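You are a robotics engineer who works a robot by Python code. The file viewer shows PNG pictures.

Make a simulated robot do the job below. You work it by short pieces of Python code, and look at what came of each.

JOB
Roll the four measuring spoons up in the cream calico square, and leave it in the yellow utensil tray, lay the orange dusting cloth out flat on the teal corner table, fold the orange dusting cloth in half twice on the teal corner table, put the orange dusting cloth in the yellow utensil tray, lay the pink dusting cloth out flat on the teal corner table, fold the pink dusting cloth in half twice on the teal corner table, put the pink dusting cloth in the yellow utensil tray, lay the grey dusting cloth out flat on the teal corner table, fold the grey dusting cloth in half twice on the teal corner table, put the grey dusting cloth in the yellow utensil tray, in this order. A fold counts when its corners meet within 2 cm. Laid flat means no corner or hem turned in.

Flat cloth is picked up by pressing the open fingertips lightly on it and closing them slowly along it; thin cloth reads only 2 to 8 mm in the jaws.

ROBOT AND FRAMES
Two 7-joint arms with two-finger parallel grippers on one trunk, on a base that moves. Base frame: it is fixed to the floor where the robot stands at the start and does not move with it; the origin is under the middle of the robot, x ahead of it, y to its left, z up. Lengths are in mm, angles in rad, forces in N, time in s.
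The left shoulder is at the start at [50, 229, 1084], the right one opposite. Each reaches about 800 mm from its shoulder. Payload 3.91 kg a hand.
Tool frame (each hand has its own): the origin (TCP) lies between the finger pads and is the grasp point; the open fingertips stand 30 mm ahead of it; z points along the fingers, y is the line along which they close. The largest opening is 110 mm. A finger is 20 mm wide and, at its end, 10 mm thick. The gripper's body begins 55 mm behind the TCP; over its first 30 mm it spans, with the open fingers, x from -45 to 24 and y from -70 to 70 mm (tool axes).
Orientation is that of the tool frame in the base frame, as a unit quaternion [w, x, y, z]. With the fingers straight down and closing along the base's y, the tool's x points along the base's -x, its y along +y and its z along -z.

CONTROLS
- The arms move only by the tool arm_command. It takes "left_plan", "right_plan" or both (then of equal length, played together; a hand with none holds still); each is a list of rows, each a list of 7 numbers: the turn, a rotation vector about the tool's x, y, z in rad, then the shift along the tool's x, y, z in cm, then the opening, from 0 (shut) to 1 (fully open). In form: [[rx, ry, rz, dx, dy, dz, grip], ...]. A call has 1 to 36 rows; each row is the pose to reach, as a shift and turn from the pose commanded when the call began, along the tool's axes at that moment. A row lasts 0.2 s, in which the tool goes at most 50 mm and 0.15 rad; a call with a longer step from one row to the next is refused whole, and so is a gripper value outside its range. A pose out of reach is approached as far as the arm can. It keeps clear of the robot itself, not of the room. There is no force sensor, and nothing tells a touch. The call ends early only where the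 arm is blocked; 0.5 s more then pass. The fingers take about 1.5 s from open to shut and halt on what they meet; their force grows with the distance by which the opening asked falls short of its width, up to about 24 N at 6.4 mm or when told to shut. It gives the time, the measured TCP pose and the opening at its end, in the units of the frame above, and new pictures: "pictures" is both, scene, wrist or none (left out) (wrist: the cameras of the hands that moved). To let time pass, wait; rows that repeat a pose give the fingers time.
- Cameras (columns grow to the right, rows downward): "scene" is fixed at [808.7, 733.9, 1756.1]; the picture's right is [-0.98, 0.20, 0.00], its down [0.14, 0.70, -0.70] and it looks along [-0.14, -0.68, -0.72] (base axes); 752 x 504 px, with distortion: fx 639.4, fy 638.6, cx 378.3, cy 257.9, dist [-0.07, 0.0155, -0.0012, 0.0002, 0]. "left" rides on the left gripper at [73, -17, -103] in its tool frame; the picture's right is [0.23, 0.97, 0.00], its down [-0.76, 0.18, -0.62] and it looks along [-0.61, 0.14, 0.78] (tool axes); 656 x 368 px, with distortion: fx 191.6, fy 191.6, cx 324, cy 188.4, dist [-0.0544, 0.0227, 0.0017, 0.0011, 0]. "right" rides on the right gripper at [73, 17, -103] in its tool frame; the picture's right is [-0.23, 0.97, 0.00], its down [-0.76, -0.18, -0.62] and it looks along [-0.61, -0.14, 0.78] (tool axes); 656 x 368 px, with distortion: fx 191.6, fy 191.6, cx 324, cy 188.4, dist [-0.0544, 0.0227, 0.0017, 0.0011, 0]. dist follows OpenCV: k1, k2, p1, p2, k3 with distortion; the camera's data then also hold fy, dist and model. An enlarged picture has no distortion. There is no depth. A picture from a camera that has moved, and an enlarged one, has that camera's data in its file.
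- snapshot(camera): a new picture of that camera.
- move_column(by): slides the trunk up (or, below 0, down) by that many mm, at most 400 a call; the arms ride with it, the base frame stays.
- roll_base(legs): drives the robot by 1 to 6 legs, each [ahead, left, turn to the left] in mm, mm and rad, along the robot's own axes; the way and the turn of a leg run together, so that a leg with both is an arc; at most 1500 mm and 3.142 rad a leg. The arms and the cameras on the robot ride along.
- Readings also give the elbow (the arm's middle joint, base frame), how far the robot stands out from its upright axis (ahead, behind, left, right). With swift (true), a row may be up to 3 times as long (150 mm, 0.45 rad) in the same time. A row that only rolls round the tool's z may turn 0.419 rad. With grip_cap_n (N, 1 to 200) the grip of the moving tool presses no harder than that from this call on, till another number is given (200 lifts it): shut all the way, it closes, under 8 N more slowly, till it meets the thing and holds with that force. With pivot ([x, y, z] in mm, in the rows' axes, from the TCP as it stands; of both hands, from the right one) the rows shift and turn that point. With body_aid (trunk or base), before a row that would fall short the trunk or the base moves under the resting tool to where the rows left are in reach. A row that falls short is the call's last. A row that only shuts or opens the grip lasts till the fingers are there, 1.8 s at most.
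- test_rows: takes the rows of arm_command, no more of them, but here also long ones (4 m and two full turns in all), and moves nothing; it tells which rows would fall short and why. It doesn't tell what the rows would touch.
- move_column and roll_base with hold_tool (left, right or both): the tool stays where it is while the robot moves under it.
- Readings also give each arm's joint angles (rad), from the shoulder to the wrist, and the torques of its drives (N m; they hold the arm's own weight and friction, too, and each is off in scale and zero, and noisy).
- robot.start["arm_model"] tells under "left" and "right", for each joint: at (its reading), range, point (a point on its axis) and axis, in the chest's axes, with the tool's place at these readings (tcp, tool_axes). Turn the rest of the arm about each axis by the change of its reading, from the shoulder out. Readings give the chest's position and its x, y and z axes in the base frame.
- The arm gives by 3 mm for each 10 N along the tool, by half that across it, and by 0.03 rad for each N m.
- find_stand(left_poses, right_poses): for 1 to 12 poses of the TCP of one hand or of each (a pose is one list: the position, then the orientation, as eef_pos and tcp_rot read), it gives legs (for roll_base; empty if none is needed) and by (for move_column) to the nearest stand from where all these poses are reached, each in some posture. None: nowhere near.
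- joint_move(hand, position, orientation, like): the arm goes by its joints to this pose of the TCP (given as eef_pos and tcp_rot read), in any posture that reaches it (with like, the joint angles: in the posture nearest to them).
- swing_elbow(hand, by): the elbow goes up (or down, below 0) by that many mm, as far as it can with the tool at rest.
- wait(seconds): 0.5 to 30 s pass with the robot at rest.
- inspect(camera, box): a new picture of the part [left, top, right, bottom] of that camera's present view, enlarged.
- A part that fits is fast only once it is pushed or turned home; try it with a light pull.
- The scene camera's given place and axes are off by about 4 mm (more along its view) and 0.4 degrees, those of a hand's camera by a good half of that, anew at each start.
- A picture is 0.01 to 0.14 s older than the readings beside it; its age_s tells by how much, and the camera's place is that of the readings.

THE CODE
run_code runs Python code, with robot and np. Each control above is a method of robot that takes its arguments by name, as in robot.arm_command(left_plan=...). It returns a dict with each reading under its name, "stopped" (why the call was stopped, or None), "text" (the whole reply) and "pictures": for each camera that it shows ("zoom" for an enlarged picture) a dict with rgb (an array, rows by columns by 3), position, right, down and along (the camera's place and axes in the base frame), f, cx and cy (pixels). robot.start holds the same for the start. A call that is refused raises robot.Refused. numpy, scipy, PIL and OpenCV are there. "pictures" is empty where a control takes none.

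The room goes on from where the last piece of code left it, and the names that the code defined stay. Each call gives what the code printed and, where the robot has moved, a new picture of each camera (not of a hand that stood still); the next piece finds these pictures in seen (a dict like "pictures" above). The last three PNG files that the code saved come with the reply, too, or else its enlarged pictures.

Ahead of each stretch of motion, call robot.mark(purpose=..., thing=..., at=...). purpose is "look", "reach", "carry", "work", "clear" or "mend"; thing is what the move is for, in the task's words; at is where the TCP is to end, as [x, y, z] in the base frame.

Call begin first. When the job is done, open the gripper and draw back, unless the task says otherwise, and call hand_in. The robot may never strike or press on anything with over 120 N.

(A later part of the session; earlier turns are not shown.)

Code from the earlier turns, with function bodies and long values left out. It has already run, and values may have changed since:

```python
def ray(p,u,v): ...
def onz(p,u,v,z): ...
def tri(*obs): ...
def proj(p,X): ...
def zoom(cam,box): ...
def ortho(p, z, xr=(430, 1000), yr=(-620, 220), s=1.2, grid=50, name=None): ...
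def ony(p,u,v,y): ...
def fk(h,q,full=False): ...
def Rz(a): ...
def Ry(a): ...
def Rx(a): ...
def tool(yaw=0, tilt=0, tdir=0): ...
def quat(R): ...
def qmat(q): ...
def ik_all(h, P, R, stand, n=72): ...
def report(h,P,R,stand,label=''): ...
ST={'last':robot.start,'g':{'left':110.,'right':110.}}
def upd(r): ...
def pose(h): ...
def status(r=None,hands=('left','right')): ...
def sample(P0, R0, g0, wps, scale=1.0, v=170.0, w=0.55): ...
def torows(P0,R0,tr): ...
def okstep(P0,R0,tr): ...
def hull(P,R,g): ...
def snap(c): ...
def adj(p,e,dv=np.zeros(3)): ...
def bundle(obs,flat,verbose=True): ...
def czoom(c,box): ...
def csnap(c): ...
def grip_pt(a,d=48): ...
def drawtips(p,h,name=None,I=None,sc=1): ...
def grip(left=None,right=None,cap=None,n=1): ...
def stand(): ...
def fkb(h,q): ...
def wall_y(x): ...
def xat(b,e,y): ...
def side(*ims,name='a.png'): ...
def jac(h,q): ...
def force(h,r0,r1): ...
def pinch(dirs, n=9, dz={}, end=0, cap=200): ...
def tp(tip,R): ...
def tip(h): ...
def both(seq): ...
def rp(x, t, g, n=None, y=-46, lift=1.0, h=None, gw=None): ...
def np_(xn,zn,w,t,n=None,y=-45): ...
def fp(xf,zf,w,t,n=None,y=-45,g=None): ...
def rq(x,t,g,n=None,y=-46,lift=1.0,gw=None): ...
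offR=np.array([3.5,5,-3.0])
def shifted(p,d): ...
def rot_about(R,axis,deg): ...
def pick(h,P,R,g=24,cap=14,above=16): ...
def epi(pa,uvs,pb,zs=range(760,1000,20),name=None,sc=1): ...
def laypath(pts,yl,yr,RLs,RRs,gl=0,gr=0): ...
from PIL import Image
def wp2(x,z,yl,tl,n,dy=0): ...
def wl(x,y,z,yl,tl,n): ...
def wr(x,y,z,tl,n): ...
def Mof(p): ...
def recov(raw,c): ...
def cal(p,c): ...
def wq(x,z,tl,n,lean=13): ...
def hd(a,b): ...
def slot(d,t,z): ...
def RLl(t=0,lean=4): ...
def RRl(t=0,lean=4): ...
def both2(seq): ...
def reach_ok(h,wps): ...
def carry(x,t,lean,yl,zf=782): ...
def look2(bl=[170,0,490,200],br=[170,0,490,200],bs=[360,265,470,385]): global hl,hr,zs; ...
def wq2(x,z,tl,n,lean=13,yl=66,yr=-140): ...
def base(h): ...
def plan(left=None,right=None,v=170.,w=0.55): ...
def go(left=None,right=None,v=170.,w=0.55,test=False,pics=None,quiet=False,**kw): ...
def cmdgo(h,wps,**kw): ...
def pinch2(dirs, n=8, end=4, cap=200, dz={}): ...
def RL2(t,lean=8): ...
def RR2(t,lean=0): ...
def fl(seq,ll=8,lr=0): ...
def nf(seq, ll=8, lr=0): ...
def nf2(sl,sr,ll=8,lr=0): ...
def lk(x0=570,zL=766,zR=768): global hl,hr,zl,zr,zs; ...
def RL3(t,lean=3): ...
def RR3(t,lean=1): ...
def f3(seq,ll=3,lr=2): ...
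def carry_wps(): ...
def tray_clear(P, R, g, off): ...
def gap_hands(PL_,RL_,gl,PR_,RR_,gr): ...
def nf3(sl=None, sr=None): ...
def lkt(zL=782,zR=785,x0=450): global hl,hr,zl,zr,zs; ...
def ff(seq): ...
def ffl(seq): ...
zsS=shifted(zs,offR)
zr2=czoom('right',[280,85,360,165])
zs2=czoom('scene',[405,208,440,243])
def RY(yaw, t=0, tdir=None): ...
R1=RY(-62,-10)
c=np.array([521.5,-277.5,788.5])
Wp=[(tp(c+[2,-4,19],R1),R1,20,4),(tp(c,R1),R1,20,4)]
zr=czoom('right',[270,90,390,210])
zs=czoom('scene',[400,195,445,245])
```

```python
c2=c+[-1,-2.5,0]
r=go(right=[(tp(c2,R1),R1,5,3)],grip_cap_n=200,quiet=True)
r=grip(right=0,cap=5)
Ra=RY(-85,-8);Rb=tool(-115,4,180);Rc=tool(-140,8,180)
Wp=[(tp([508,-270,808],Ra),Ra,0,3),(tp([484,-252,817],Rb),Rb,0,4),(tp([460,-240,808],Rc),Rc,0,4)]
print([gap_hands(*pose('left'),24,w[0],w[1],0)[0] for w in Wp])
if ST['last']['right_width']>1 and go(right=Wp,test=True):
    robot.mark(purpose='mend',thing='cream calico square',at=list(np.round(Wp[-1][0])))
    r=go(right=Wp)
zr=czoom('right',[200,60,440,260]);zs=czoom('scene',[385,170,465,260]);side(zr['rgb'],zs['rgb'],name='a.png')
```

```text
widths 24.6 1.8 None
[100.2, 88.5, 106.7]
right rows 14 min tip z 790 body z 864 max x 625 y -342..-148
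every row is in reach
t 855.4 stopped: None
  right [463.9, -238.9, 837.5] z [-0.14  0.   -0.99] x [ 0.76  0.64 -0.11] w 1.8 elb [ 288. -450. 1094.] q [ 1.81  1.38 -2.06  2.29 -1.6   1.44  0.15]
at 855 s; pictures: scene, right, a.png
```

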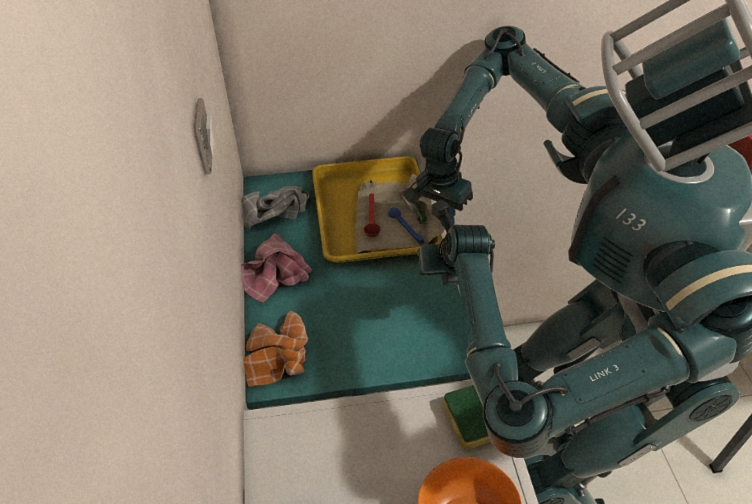

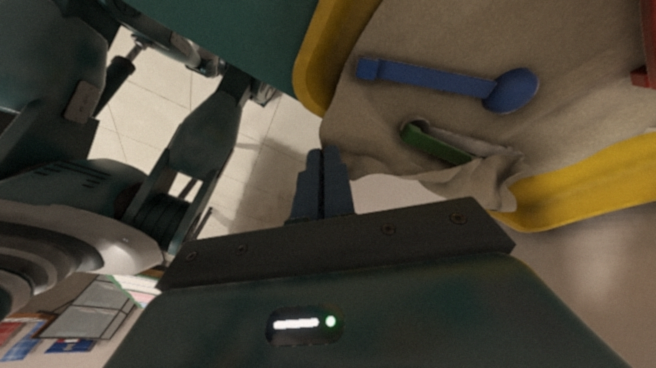

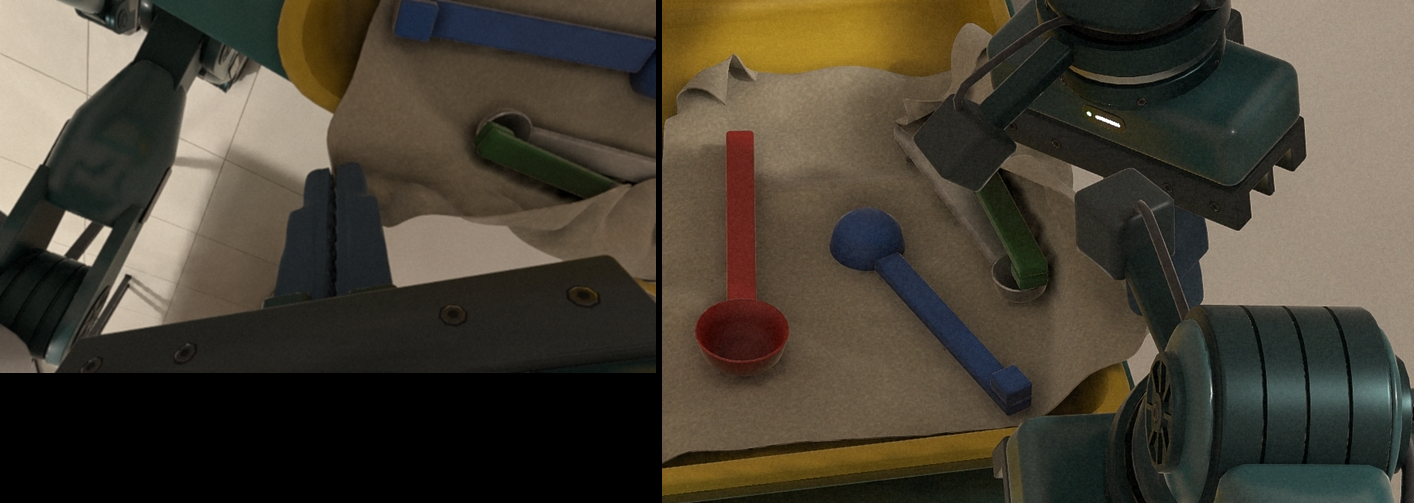

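```python
zsS=shifted(zs,offR)
print('blue foot',tri((zr,412,20),(zsS,349,381)))
print('white bowl',tri((zr,503,135),(zsS,358,275)))
hr=csnap('right');ortho(hr,774,(470,660),(-450,-210),3.6,grid=10,name='b.png')
o1=ortho(zsS,774,(470,660),(-450,-210),3.6,grid=10,name='z.png')
```

```text
blue foot (array([ 520.72861537, -234.39994232,  779.97813195]), [0.9, 0.9])
white bowl (array([ 498.97447271, -304.06772332,  770.0917803 ]), [1.1, 1.1])
at 855 s; pictures: b.png, z.png
```

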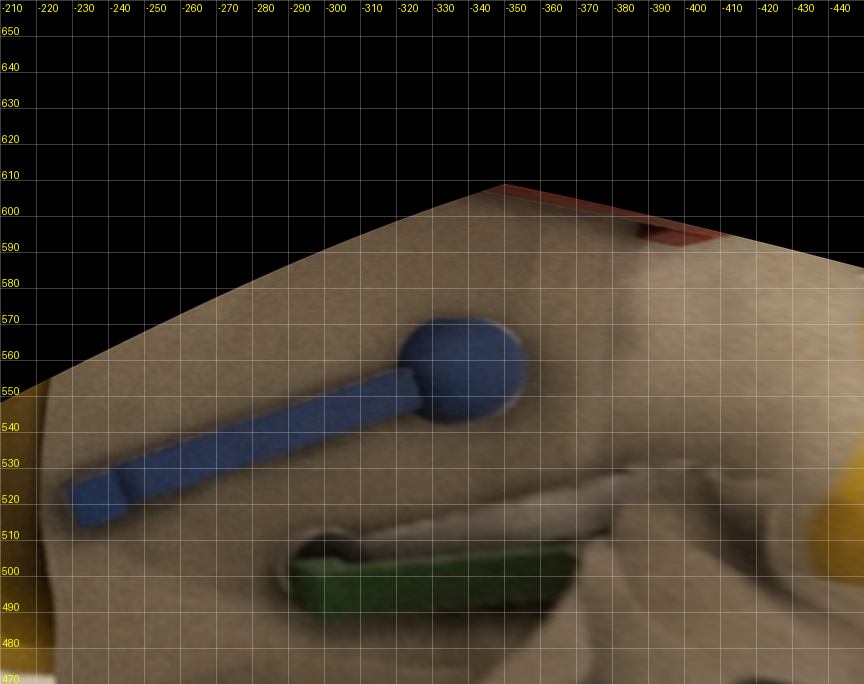

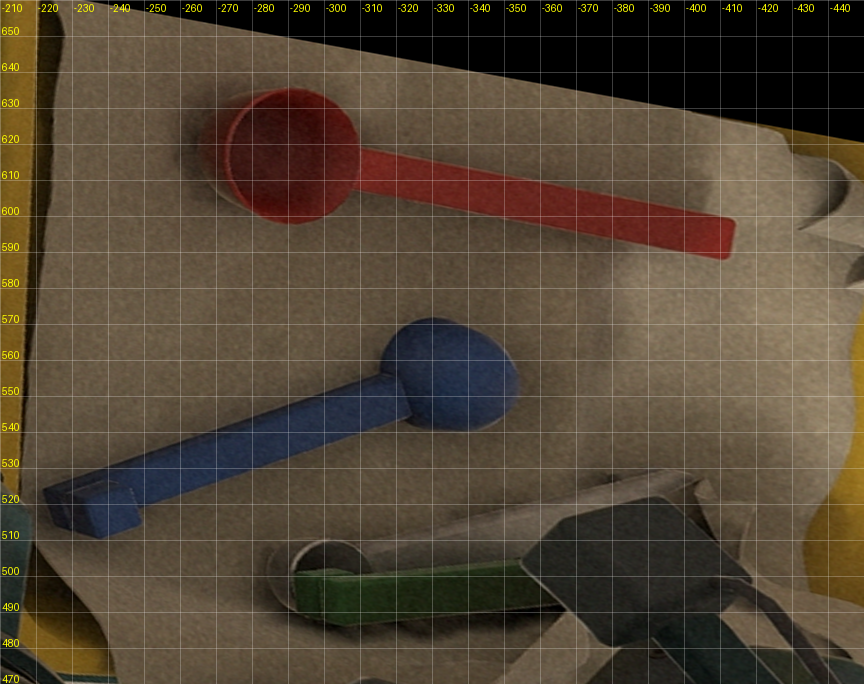

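```python
Rb_=tool(-71)
Wp=[(tp([458,-241,803],Rc),Rc,0,1),(tp([458,-241,803],Rc),Rc,14,3),(tp([462,-240,825],Rc),Rc,16,2),(tp([505,-246,826],tool(-100)),tool(-100),19,4),(tp([528,-252,797],Rb_),Rb_,19,4)]
print([gap_hands(*pose('left'),24,w[0],w[1],0)[0] for w in Wp])
if go(right=Wp,test=True):
    robot.mark(purpose='reach',thing='blue measuring spoon',at=[528,-252,827])
    r=go(right=Wp,grip_cap_n=200)
hr=csnap('right');zs=czoom('scene',[385,170,465,260]);zsS=shifted(zs,offR)
side(ortho(hr,772.5,(440,600),(-360,-200),3.8,grid=10),ortho(zsS,772.5,(440,600),(-360,-200),3.8,grid=10),name='a.png')
Image.fromarray(zs['rgb']).save('z.png')
```

```text
[106.8, 106.8, 98.4, 73.3, 85.9]
right rows 25 min tip z 797 body z 878 max x 609 y -324..-142
every row is in reach
t 861.0 stopped: None
  right [528.0, -250.9, 827.7] z [-0.01 -0.   -1.  ] x [-0.32  0.95  0.  ] w 18.9 elb [ 313. -444. 1098.] q [ 1.8   1.3  -2.07  2.14 -1.67  1.31 -1.1 ]
at 861 s; pictures: scene, right, a.png, z.png
```

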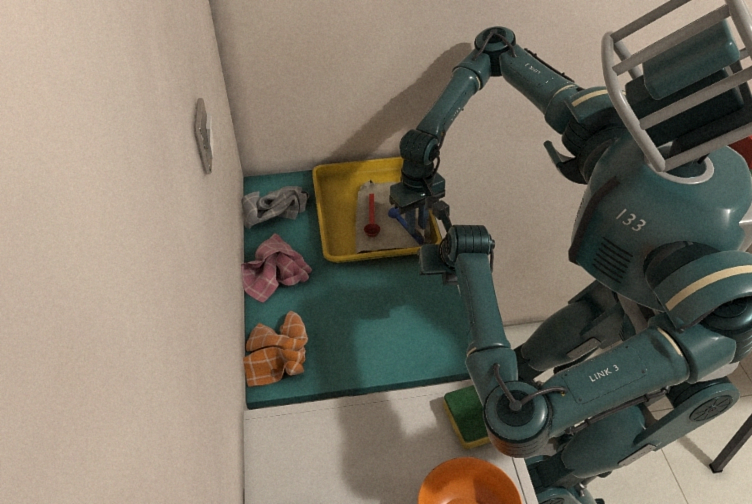

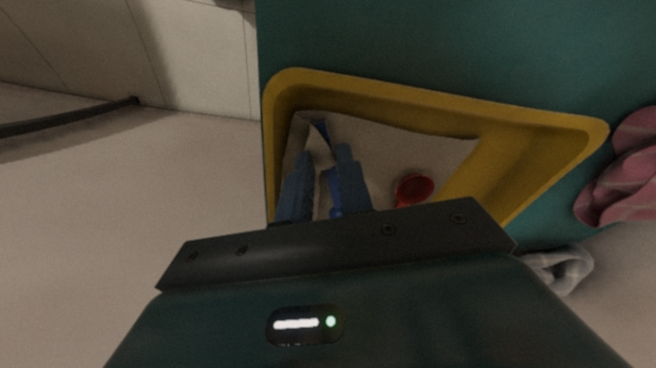

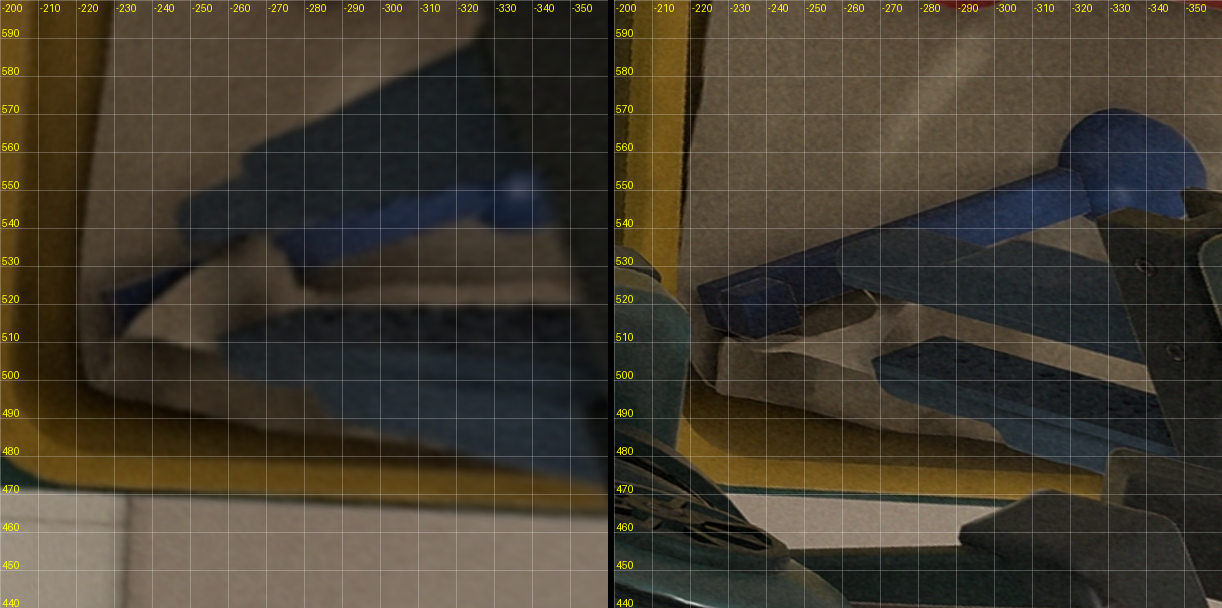

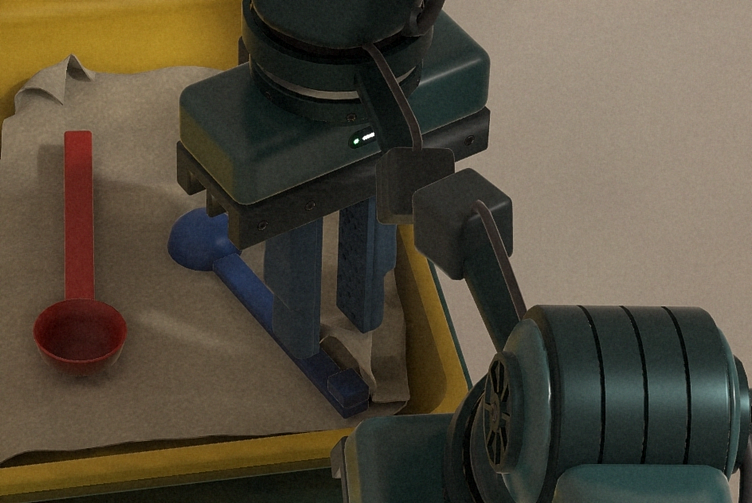

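```python
zr=czoom('right',[275,100,375,210]);zs=czoom('scene',[408,205,443,245]);side(zr['rgb'],zs['rgb'],name='a.png')
zl=czoom('left',[290,0,410,70]);Image.fromarray(zl['rgb']).save('b.png')
```

```text
at 861 s; pictures: a.png, b.png
```

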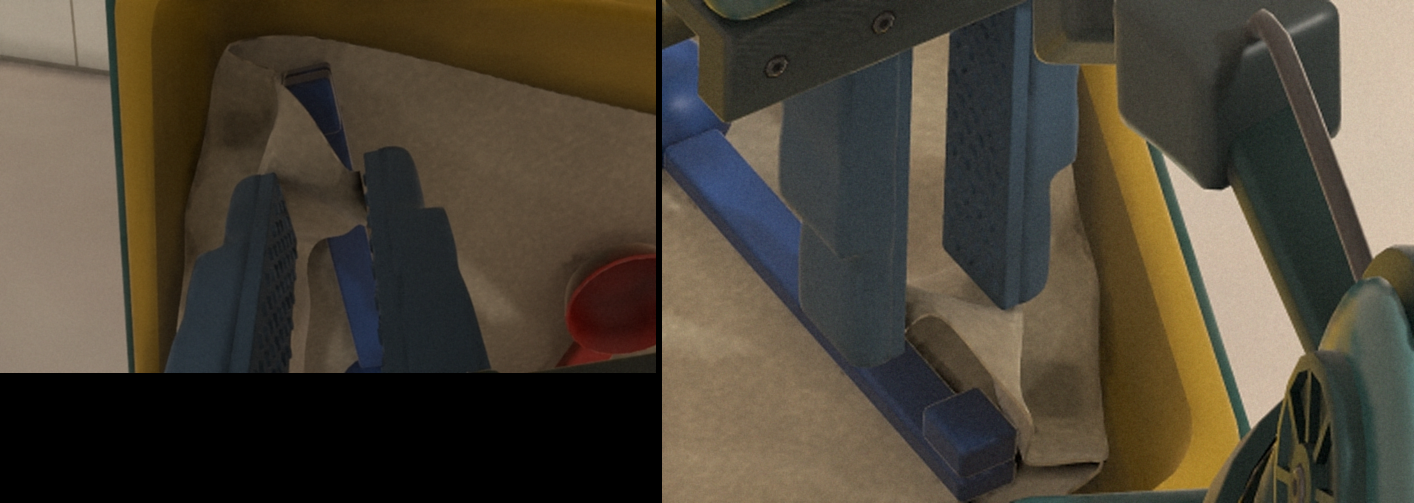

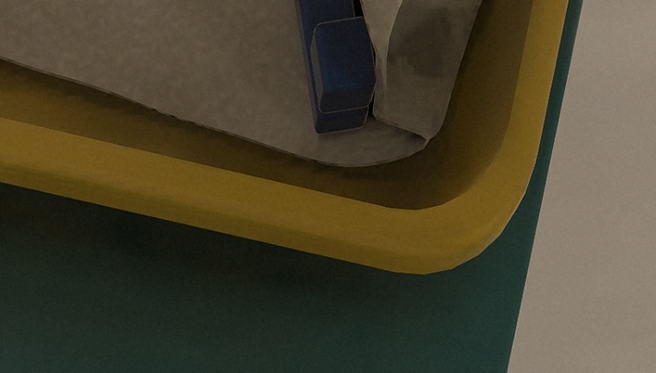

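```python
zsS=shifted(zs,offR)
print('base',tri((zr,228,45),(zsS,445,462)))
print('kink',tri((zr,283,78),(zsS,368,445)))
print('ridge',tri((zr,262,170),(zsS,360,312)))
print('c',tri((zr,355,175),(zsS,250,325)))
print('c2',tri((zr,362,225),(zsS,245,285)))
zs=czoom('scene',[385,170,465,260]);Image.fromarray(zs['rgb']).save('z.png')
zr=czoom('right',[220,60,440,260]);Image.fromarray(zr['rgb']).save('a.png')
```

```text
base (array([ 498.80531257, -223.55301044,  775.13726397]), [0.8, 0.8])
kink (array([ 511.83816699, -229.08340939,  776.9566025 ]), [1.3, 1.3])
ridge (array([ 509.1860327 , -245.97422679,  792.71977206]), [0.9, 0.9])
c (array([ 530.57080073, -241.66600271,  798.30488038]), [1.3, 1.3])
c2 (array([ 531.67222179, -248.96110396,  803.82057506]), [3.8, 3.8])
at 861 s; pictures: z.png, a.png
```

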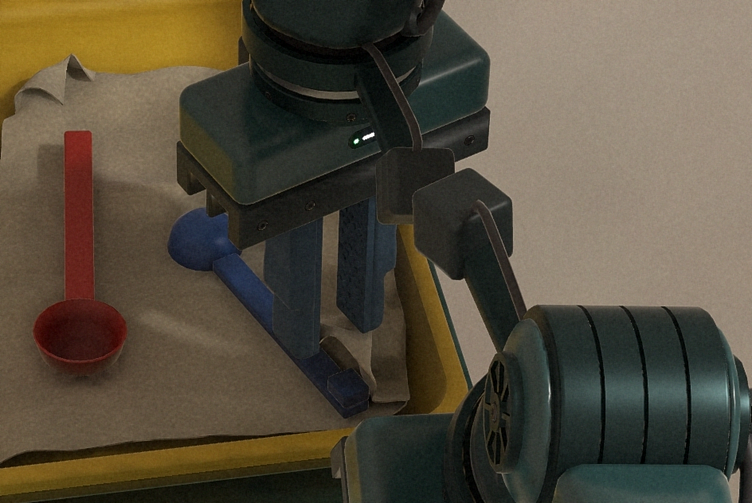

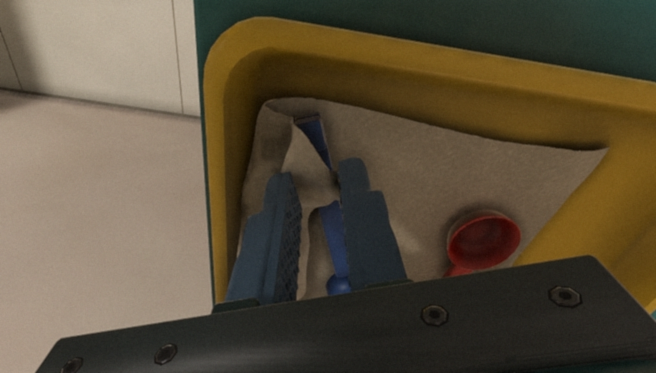

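```python
zr=czoom('right',[305,130,365,190]);zs=czoom('scene',[412,218,432,240]);side(zr['rgb'],zs['rgb'],name='a.png')
```

```text
at 861 s; pictures: a.png
```

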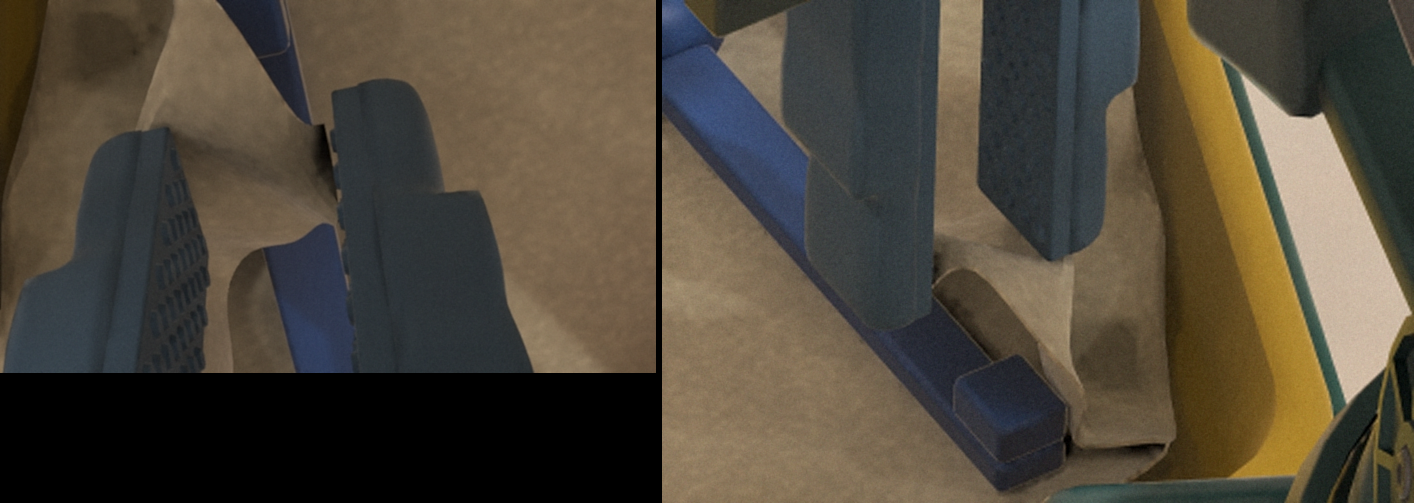

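```python
Rc=tool(-140,8,180)
Wp=[(tp([512,-247,815],tool(-90)),tool(-90),20,3),(tp([476,-238,820],tool(-120,4,180)),tool(-120,4,180),24,4),(tp([440,-232,803],Rc),Rc,26,4)]
print([gap_hands(*pose('left'),24,w[0],w[1],0)[0] for w in Wp])
if go(right=Wp,test=True):
    robot.mark(purpose='mend',thing='cream calico square',at=[444,-232,833])
    r=go(right=Wp)
zr=czoom('right',[240,60,480,260]);zs=czoom('scene',[385,170,465,260]);side(zr['rgb'],zs['rgb'],name='a.png')
```

```text
[77.4, 77.9, 100.5]
right rows 11 min tip z 800 body z 878 max x 604 y -315..-138
every row is in reach
t 863.8 stopped: None
  right [443.9, -231.6, 833.0] z [-0.14  0.   -0.99] x [ 0.76  0.64 -0.1 ] w 24.8 elb [ 277. -452. 1090.] q [ 1.81  1.42 -2.09  2.37 -1.63  1.44  0.2 ]
at 864 s; pictures: scene, right, a.png
```

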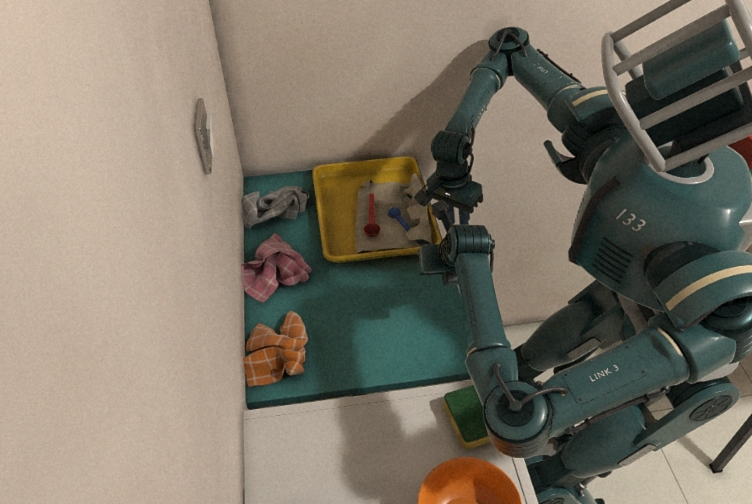

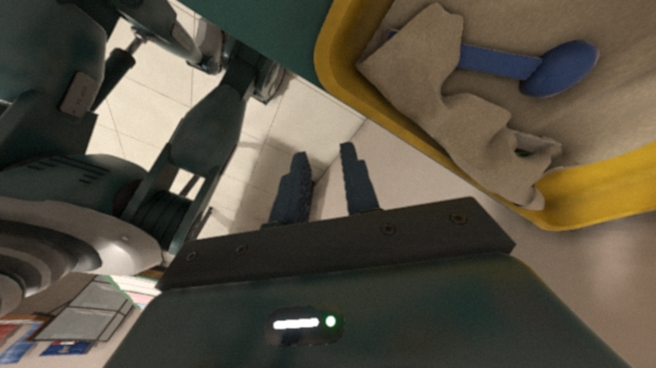

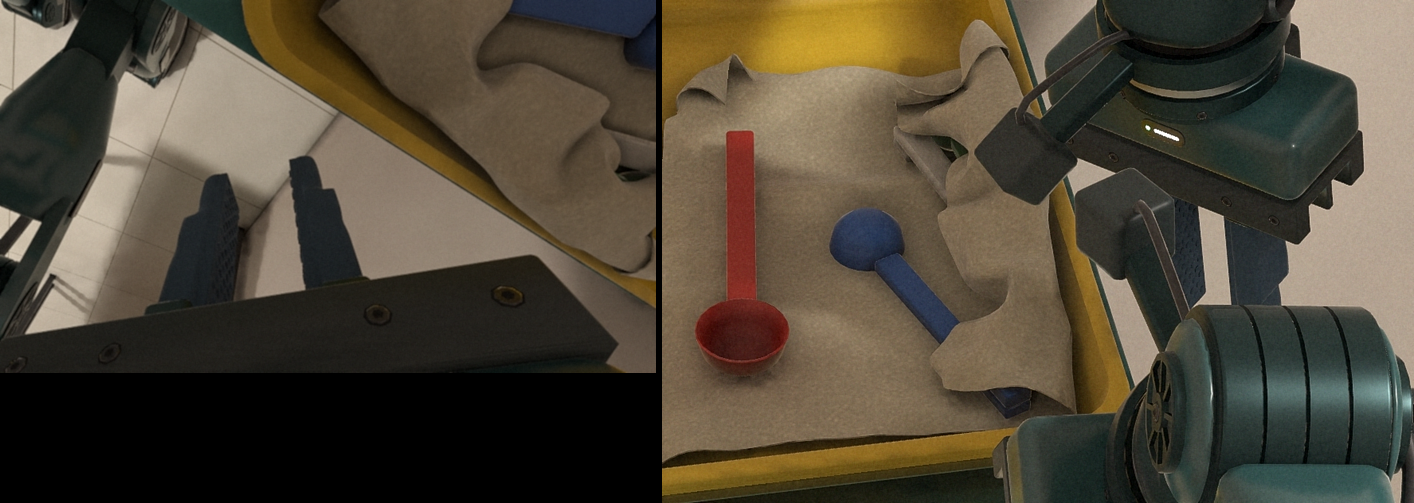

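```python
hr=czoom('right',[330,0,620,230]);zs=czoom('scene',[385,170,450,255]);zsS=shifted(zs,offR)
side(ortho(hr,782,(450,620),(-470,-210),3.4,grid=10),name='a.png');ortho(zsS,782,(450,660),(-470,-210),3.4,grid=10,name='z.png')
side(hr['rgb'],zs['rgb'],name='b.png')
```

```text
at 864 s; pictures: a.png, z.png, b.png
```

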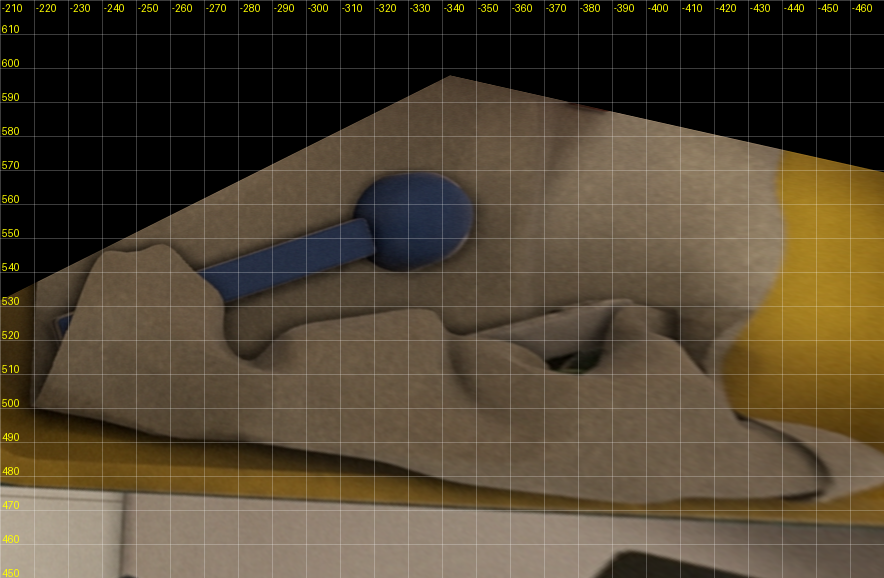

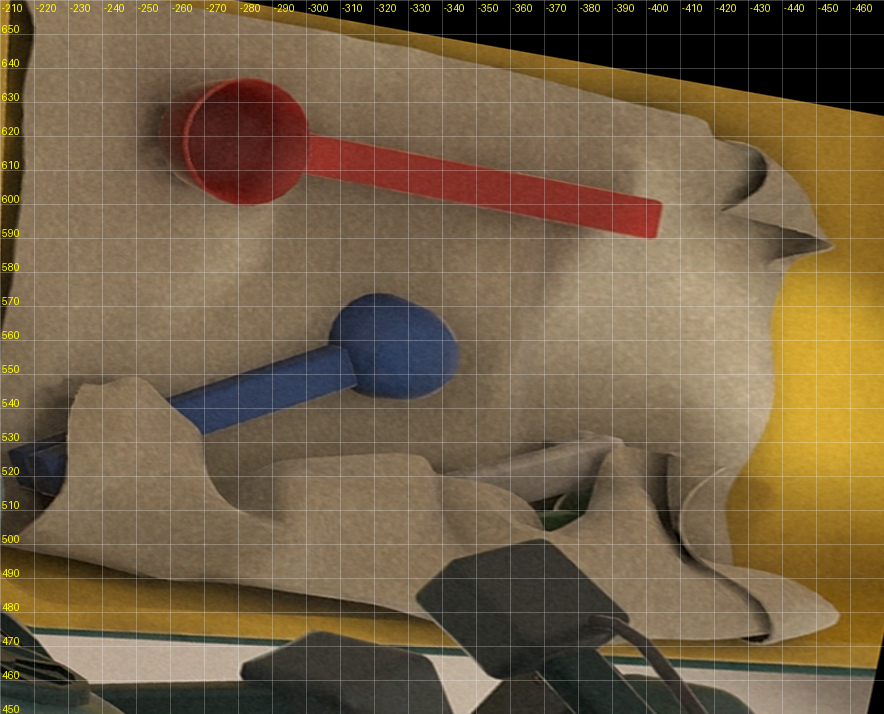

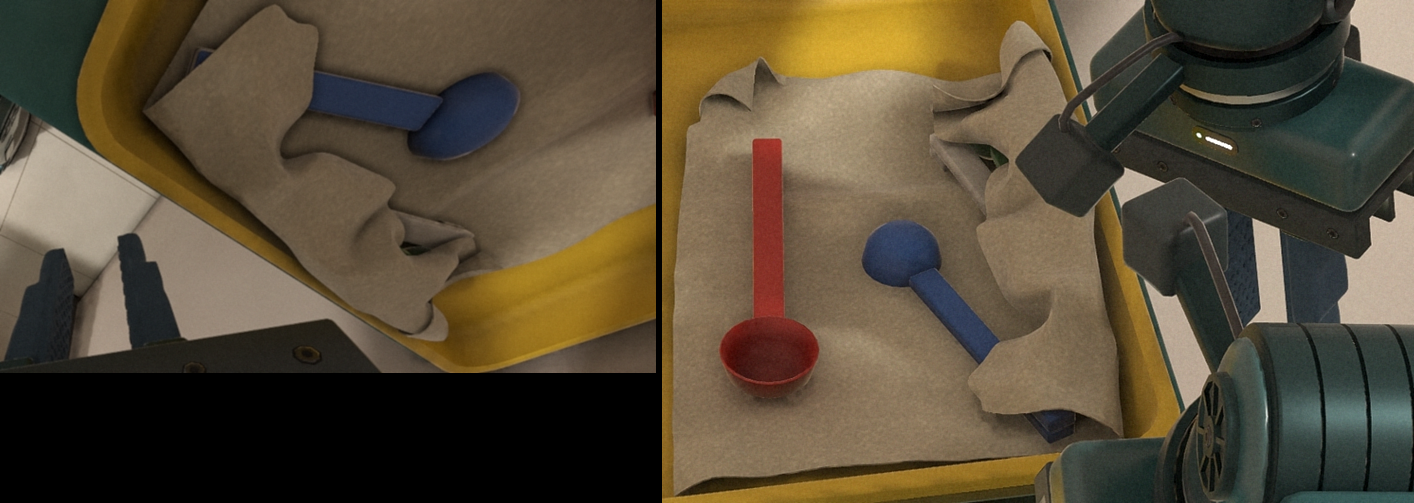

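```python
for n,a,b in[('tip',(272,5),(320,410)),('tip2',(317,30),(306,377)),('notch',(282,152),(388,298)),('side',(205,60),(378,410)),('base',(146,107),(460,435)),('waveR',(393,185),(315,228)),('waveL',(330,153),(338,300)),('cuff',(465,258),(271,113)),('cuff2',(470,235),(271,135)),('earR',(448,332),(355,22)),('edge',(312,108),(335,340))]:
    X,e=tri((hr,*a),(zsS,*b));print(n,np.round(X,1),e)
a=czoom('scene',[405,200,445,250]);b=czoom('scene',[400,172,440,222]);side(a['rgb'],b['rgb'],name='a.png')
zl=czoom('left',[290,0,410,70]);zr=czoom('right',[345,0,485,120]);side(zl['rgb'],zr['rgb'],name='b.png')
```

```text
tip [ 546.  -242.1  774.7] [0.7, 0.7]
tip2 [ 547.8 -260.1  776. ] [1.5, 1.5]
notch [ 515.6 -267.4  803.3] [1.6, 1.6]
side [ 525.4 -231.2  780.4] [0.6, 0.6]
base [ 498.9 -221.   771.8] [2.1, 2.1]
waveR [ 528.1 -325.9  790.5] [1.0, 1.0]
waveL [ 523.7 -306.6  769.3] [1.4, 1.4]
cuff [ 523.7 -415.   775.6] [1.5, 1.5]
cuff2 [ 531.  -386.6  787. ] [0.1, 0.1]
earR [ 491.5 -421.3  808.4] [3.0, 3.0]
edge [ 531.4 -281.6  772.4] [1.7, 1.7]
at 864 s; pictures: a.png, b.png
```

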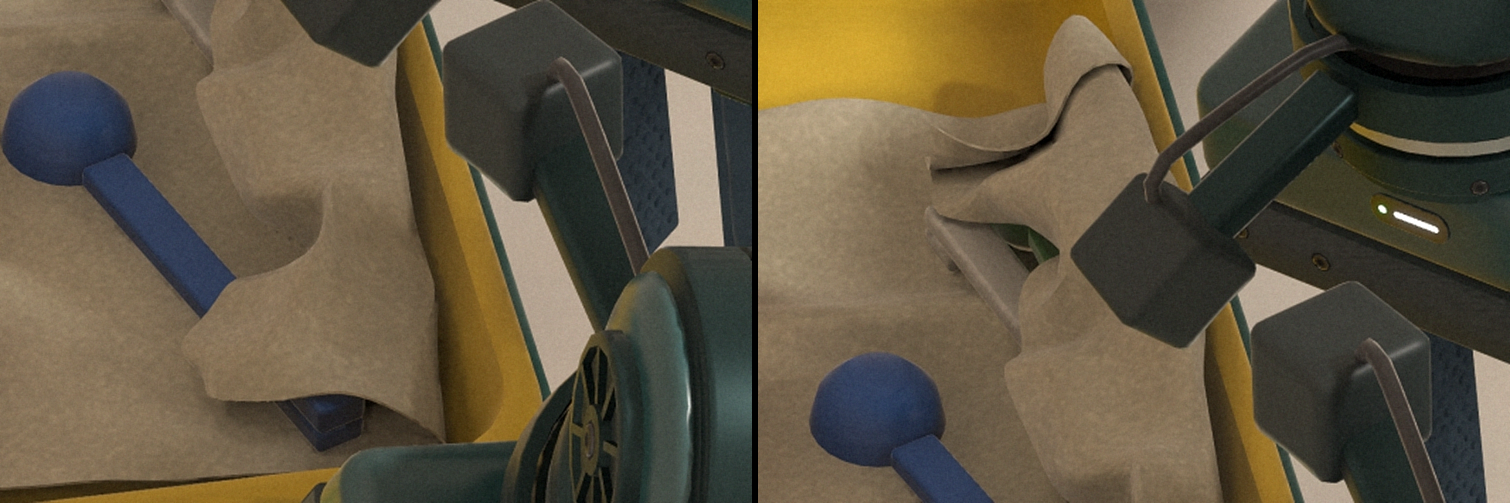

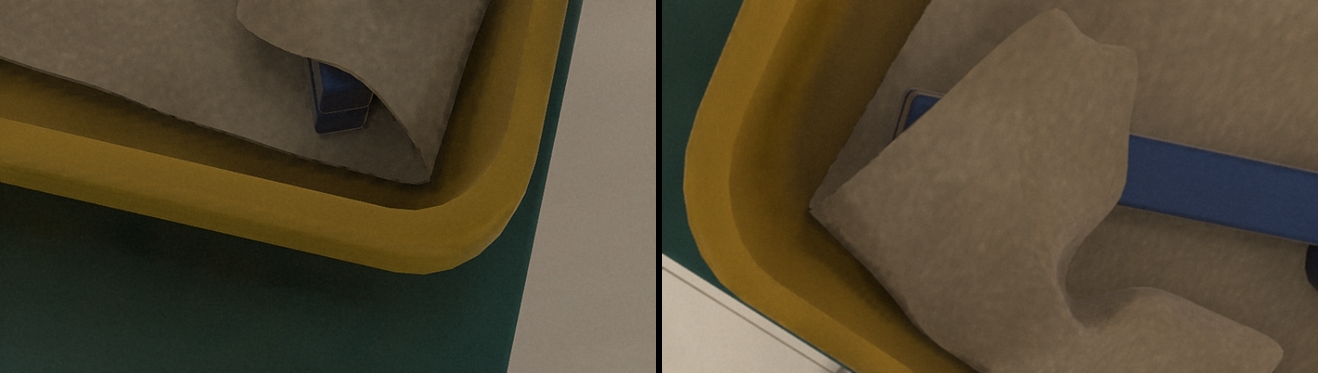

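```python
Rb_=tool(-71)
Wp=[(tp([470,-255,828],tool(-125)),tool(-125),22,3),(tp([530,-298,822],tool(-88)),tool(-88),18,5),(tp([547.5,-305,792],Rb_),Rb_,18,4)]
if go(right=Wp,test=True):
    robot.mark(purpose='reach',thing='blue measuring spoon',at=[547.5,-305,800])
    r=go(right=Wp)
hr=csnap('right');zs=czoom('scene',[385,170,465,260]);zsS=shifted(zs,offR)
zr=czoom('right',[270,100,390,220])
side(ortho(hr,772.5,(490,600),(-370,-240),4.5,grid=10),zr['rgb'],name='a.png')
```

```text
right rows 12 min tip z 792 body z 877 max x 628 y -370..-145
every row is in reach
t 866.7 stopped: None
  right [546.9, -304.6, 822.5] z [-0.  0. -1.] x [-0.33  0.94  0.  ] w 18.4 elb [ 296. -448. 1094.] q [ 1.8   1.35 -2.07  1.99 -1.64  1.3  -1.32]
at 867 s; pictures: scene, right, a.png
```

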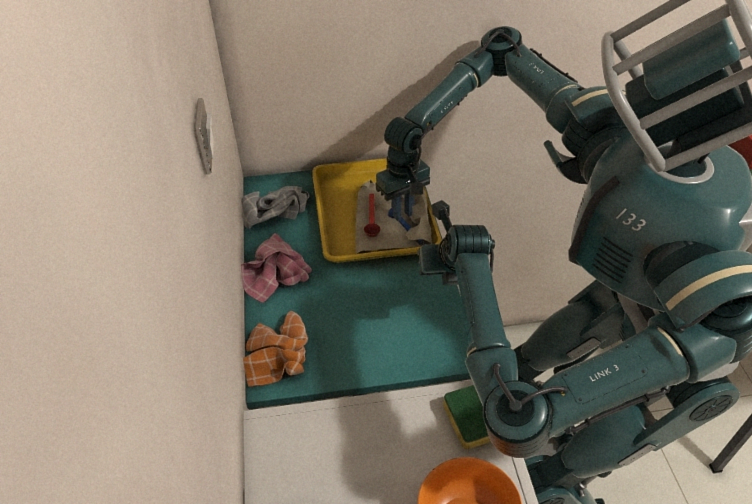

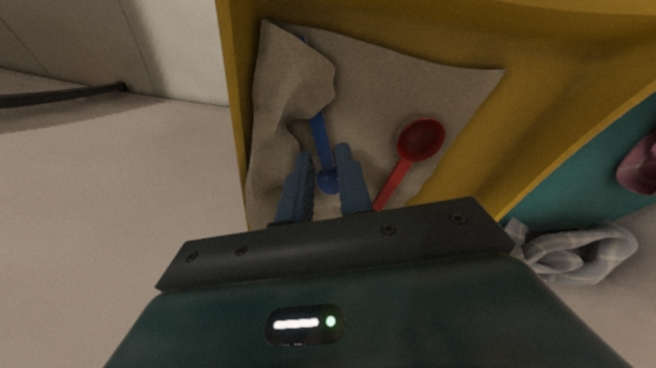

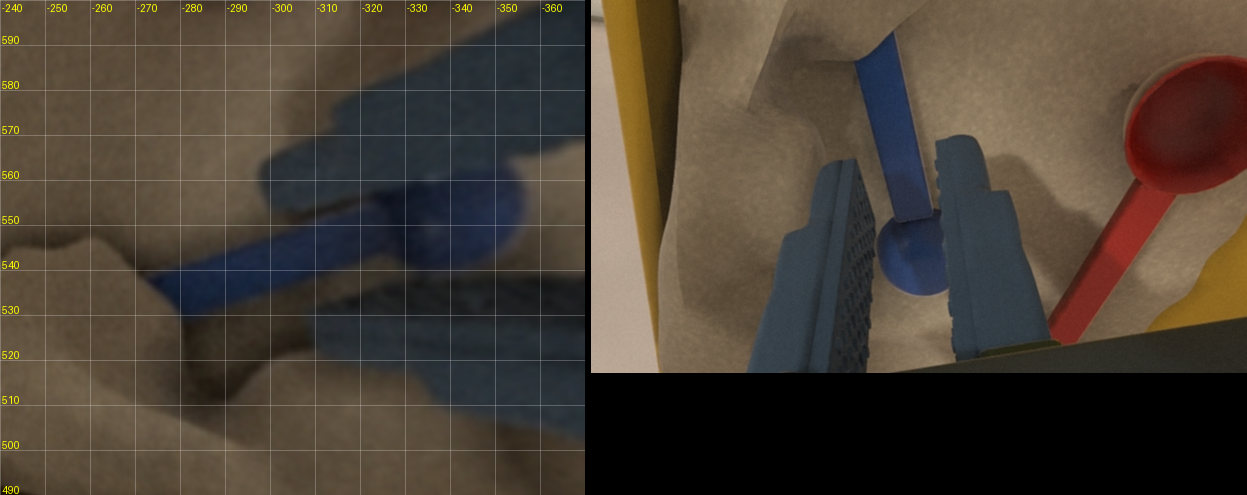

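```python
r=go(right=[([546.8,-304.5,803],Rb_,18,2),([546.8,-304.5,799.4],Rb_,18,2)],quiet=True)
print(pose('right')[0])
r=grip(right=0,cap=10)
print(pose('right')[0])
if 8<r['right_width']<14:
    robot.mark(purpose='carry',thing='blue measuring spoon',at=[536.5,-335,800])
    R2=tool(-77.5)
    r=go(right=[([546.8,-306,801.8],Rb_,0,1),([542,-322,802],tool(-74),0,3),([536.5,-335,801],R2,0,3)])
zr=czoom('right',[230,40,430,230]);zs=czoom('scene',[385,170,450,255]);side(zr['rgb'],zs['rgb'],name='a.png')
```

```text
[ 546.2 -303.5  799.8]
widths 24.6 11.5 None
[ 546.2 -303.5  799.8]
t 870.6 stopped: None
  right [535.8, -334.5, 801.2] z [-0.    0.01 -1.  ] x [-0.22  0.98  0.01] w 11.5 elb [ 276. -452. 1086.] q [ 1.74  1.42 -2.07  1.95 -1.67  1.25 -1.3 ]
at 871 s; pictures: scene, right, a.png
```

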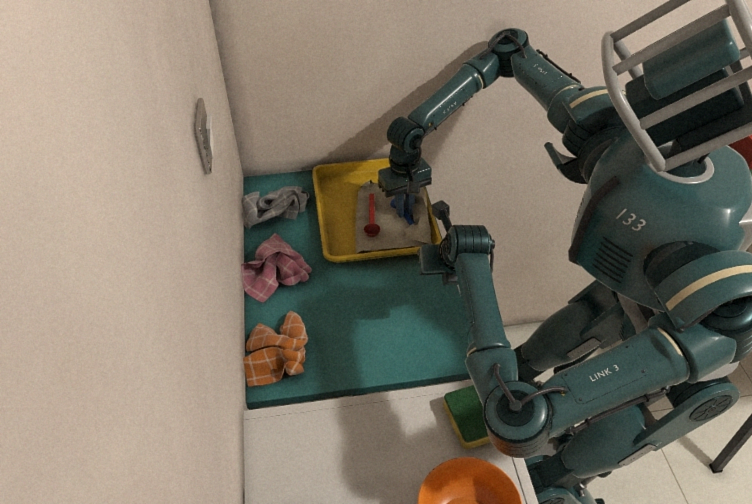

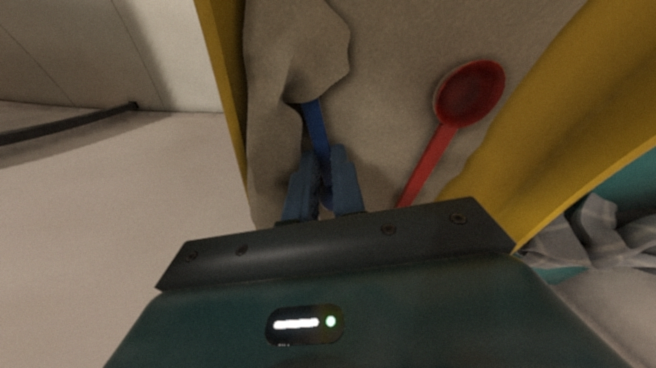

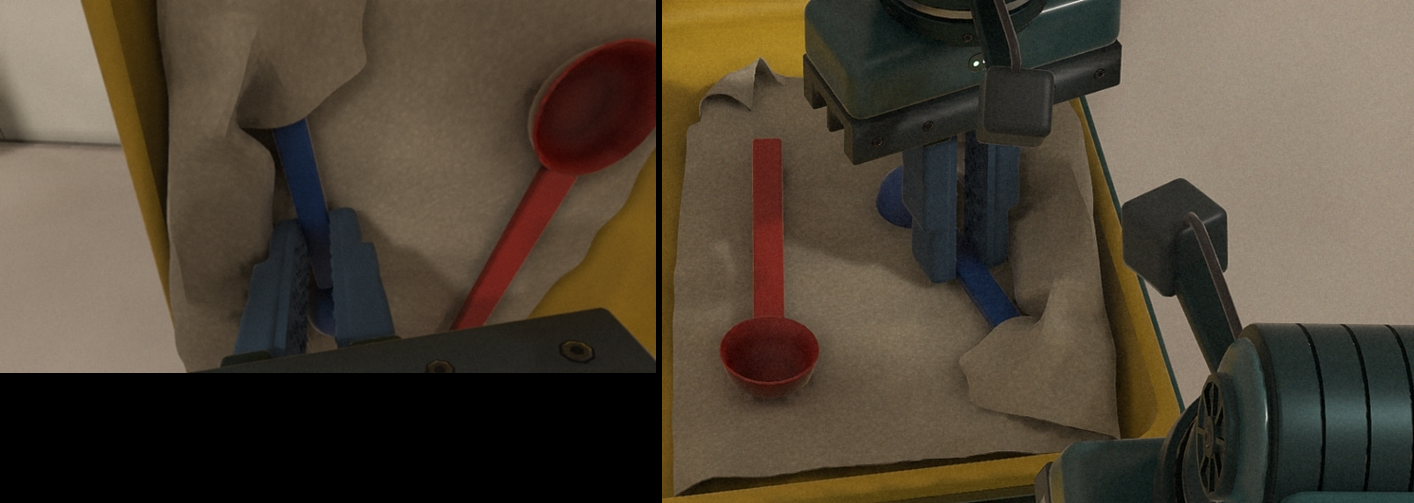

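```python
zsS=shifted(zs,offR)
print('junction',tri((zr,560,171),(zsS,107,319)))
for z in (783,786): print(z,'bowl',onz(zsS,108,350,z).round(1),'end',onz(zsS,105,140,z).round(1),'junc',onz(zsS,107,319,z).round(1), 'rc',onz(zr,560,171,z).round(1),onz(zr,468,322,z).round(1))
hr=csnap('right');ortho(hr,785,(480,660),(-400,-220),4,grid=10,name='a.png')
```

```text
junction (array([ 615.38281958, -302.06950945,  780.98372276]), [1.5, 1.5])
783 bowl [ 618.2 -281.2  783. ] end [ 595.4 -401.5  783. ] junc [ 615.2 -298.1  783. ] rc [ 615.4 -302.6  783. ] [ 601.5 -371.4  783. ]
786 bowl [ 618.8 -278.   786. ] end [ 596.1 -398.   786. ] junc [ 615.8 -294.9  786. ] rc [ 613.4 -301.5  786. ] [ 599.8 -368.6  786. ]
at 871 s; pictures: a.png
```

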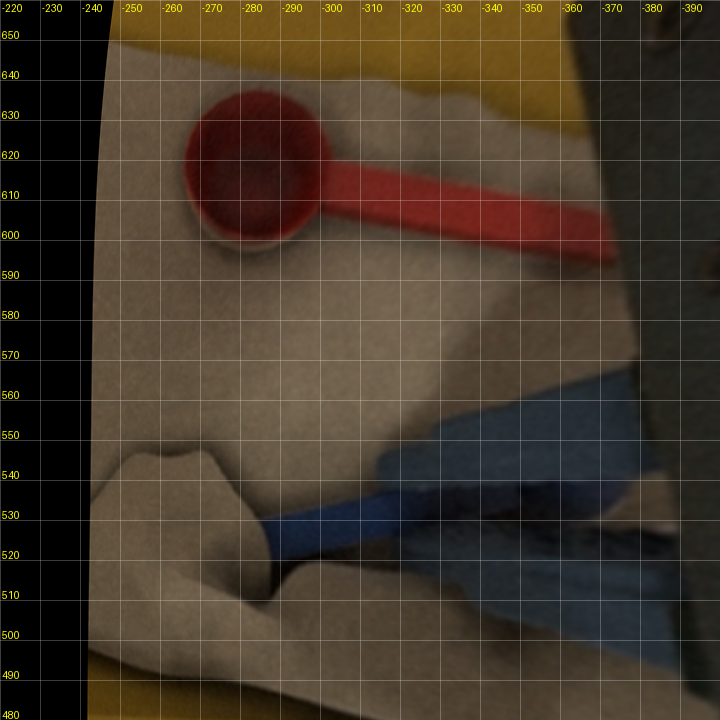

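```python
robot.mark(purpose='reach',thing='red measuring spoon',at=[612,-325,809.5])
R2=tool(-77.5);R3=tool(-101)
r=go(right=[([537.5,-334.7,800.3],R2,17,3),([539,-334,830],R2,18,3),([585,-328,834],tool(-93),20,3),([612,-325,826],R3,20,3),([612,-325,809.5],R3,20,3)],grip_cap_n=200)
zr=czoom('right',[230,40,430,230]);zs=czoom('scene',[365,170,450,255]);side(zr['rgb'],zs['rgb'],name='a.png')
```

```text
t 874.4 stopped: None
  right [611.3, -324.2, 809.4] z [-0.  0. -1.] x [0.19 0.98 0.  ] w 20.0 elb [ 348. -431. 1097.] q [ 1.73  1.18 -2.04  1.69 -1.55  1.24 -0.92]
at 874 s; pictures: scene, right, a.png
```

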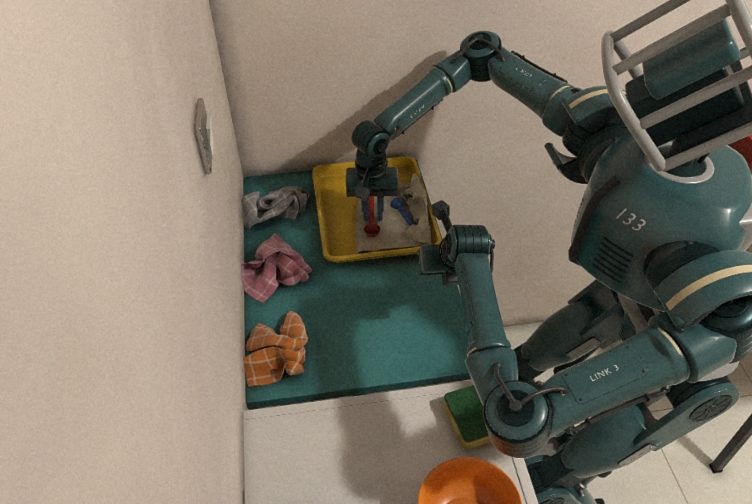

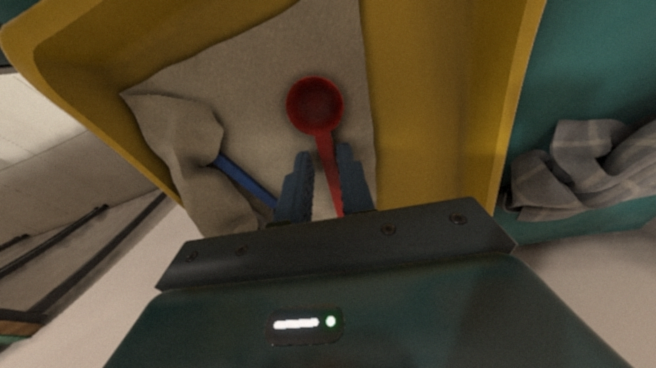

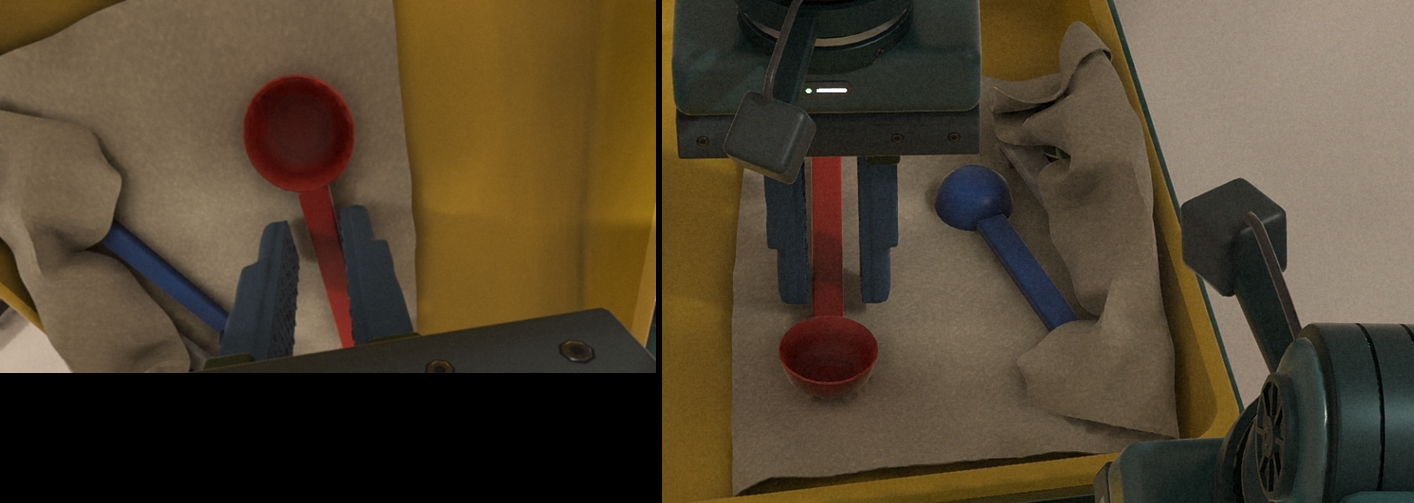

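```python
r=go(right=[([613.5,-325,809.5],R3,14,2)],quiet=True)
r=grip(right=0,cap=10)
zsS=shifted(zs,offR)
print('dome',onz(zsS,311,200,775).round(1),'white end',onz(zsS,345,148,780).round(1))
if 9<r['right_width']<14:
    robot.mark(purpose='carry',thing='red measuring spoon',at=[551,-327,811])
    R4=tool(-94.5)
    r=go(right=[([610,-325,826],R3,0,2),([560,-327,829],R4,0,4),([551.5,-327,820],R4,0,2),([551.5,-327,812],R4,0,2)])
zr=czoom('right',[230,40,430,230]);zs=czoom('scene',[365,170,450,255]);side(zr['rgb'],zs['rgb'],name='a.png')
```

```text
widths 24.6 11.5 None
dome [ 543.9 -363.   775. ] white end [ 525.  -385.4  780. ]
t 877.9 stopped: None
  right [551.2, -326.1, 812.7] z [-0.  0. -1.] x [0.08 1.   0.  ] w 11.5 elb [ 291. -449. 1090.] q [ 1.74  1.37 -2.03  1.92 -1.64  1.28 -0.98]
at 878 s; pictures: scene, right, a.png
```

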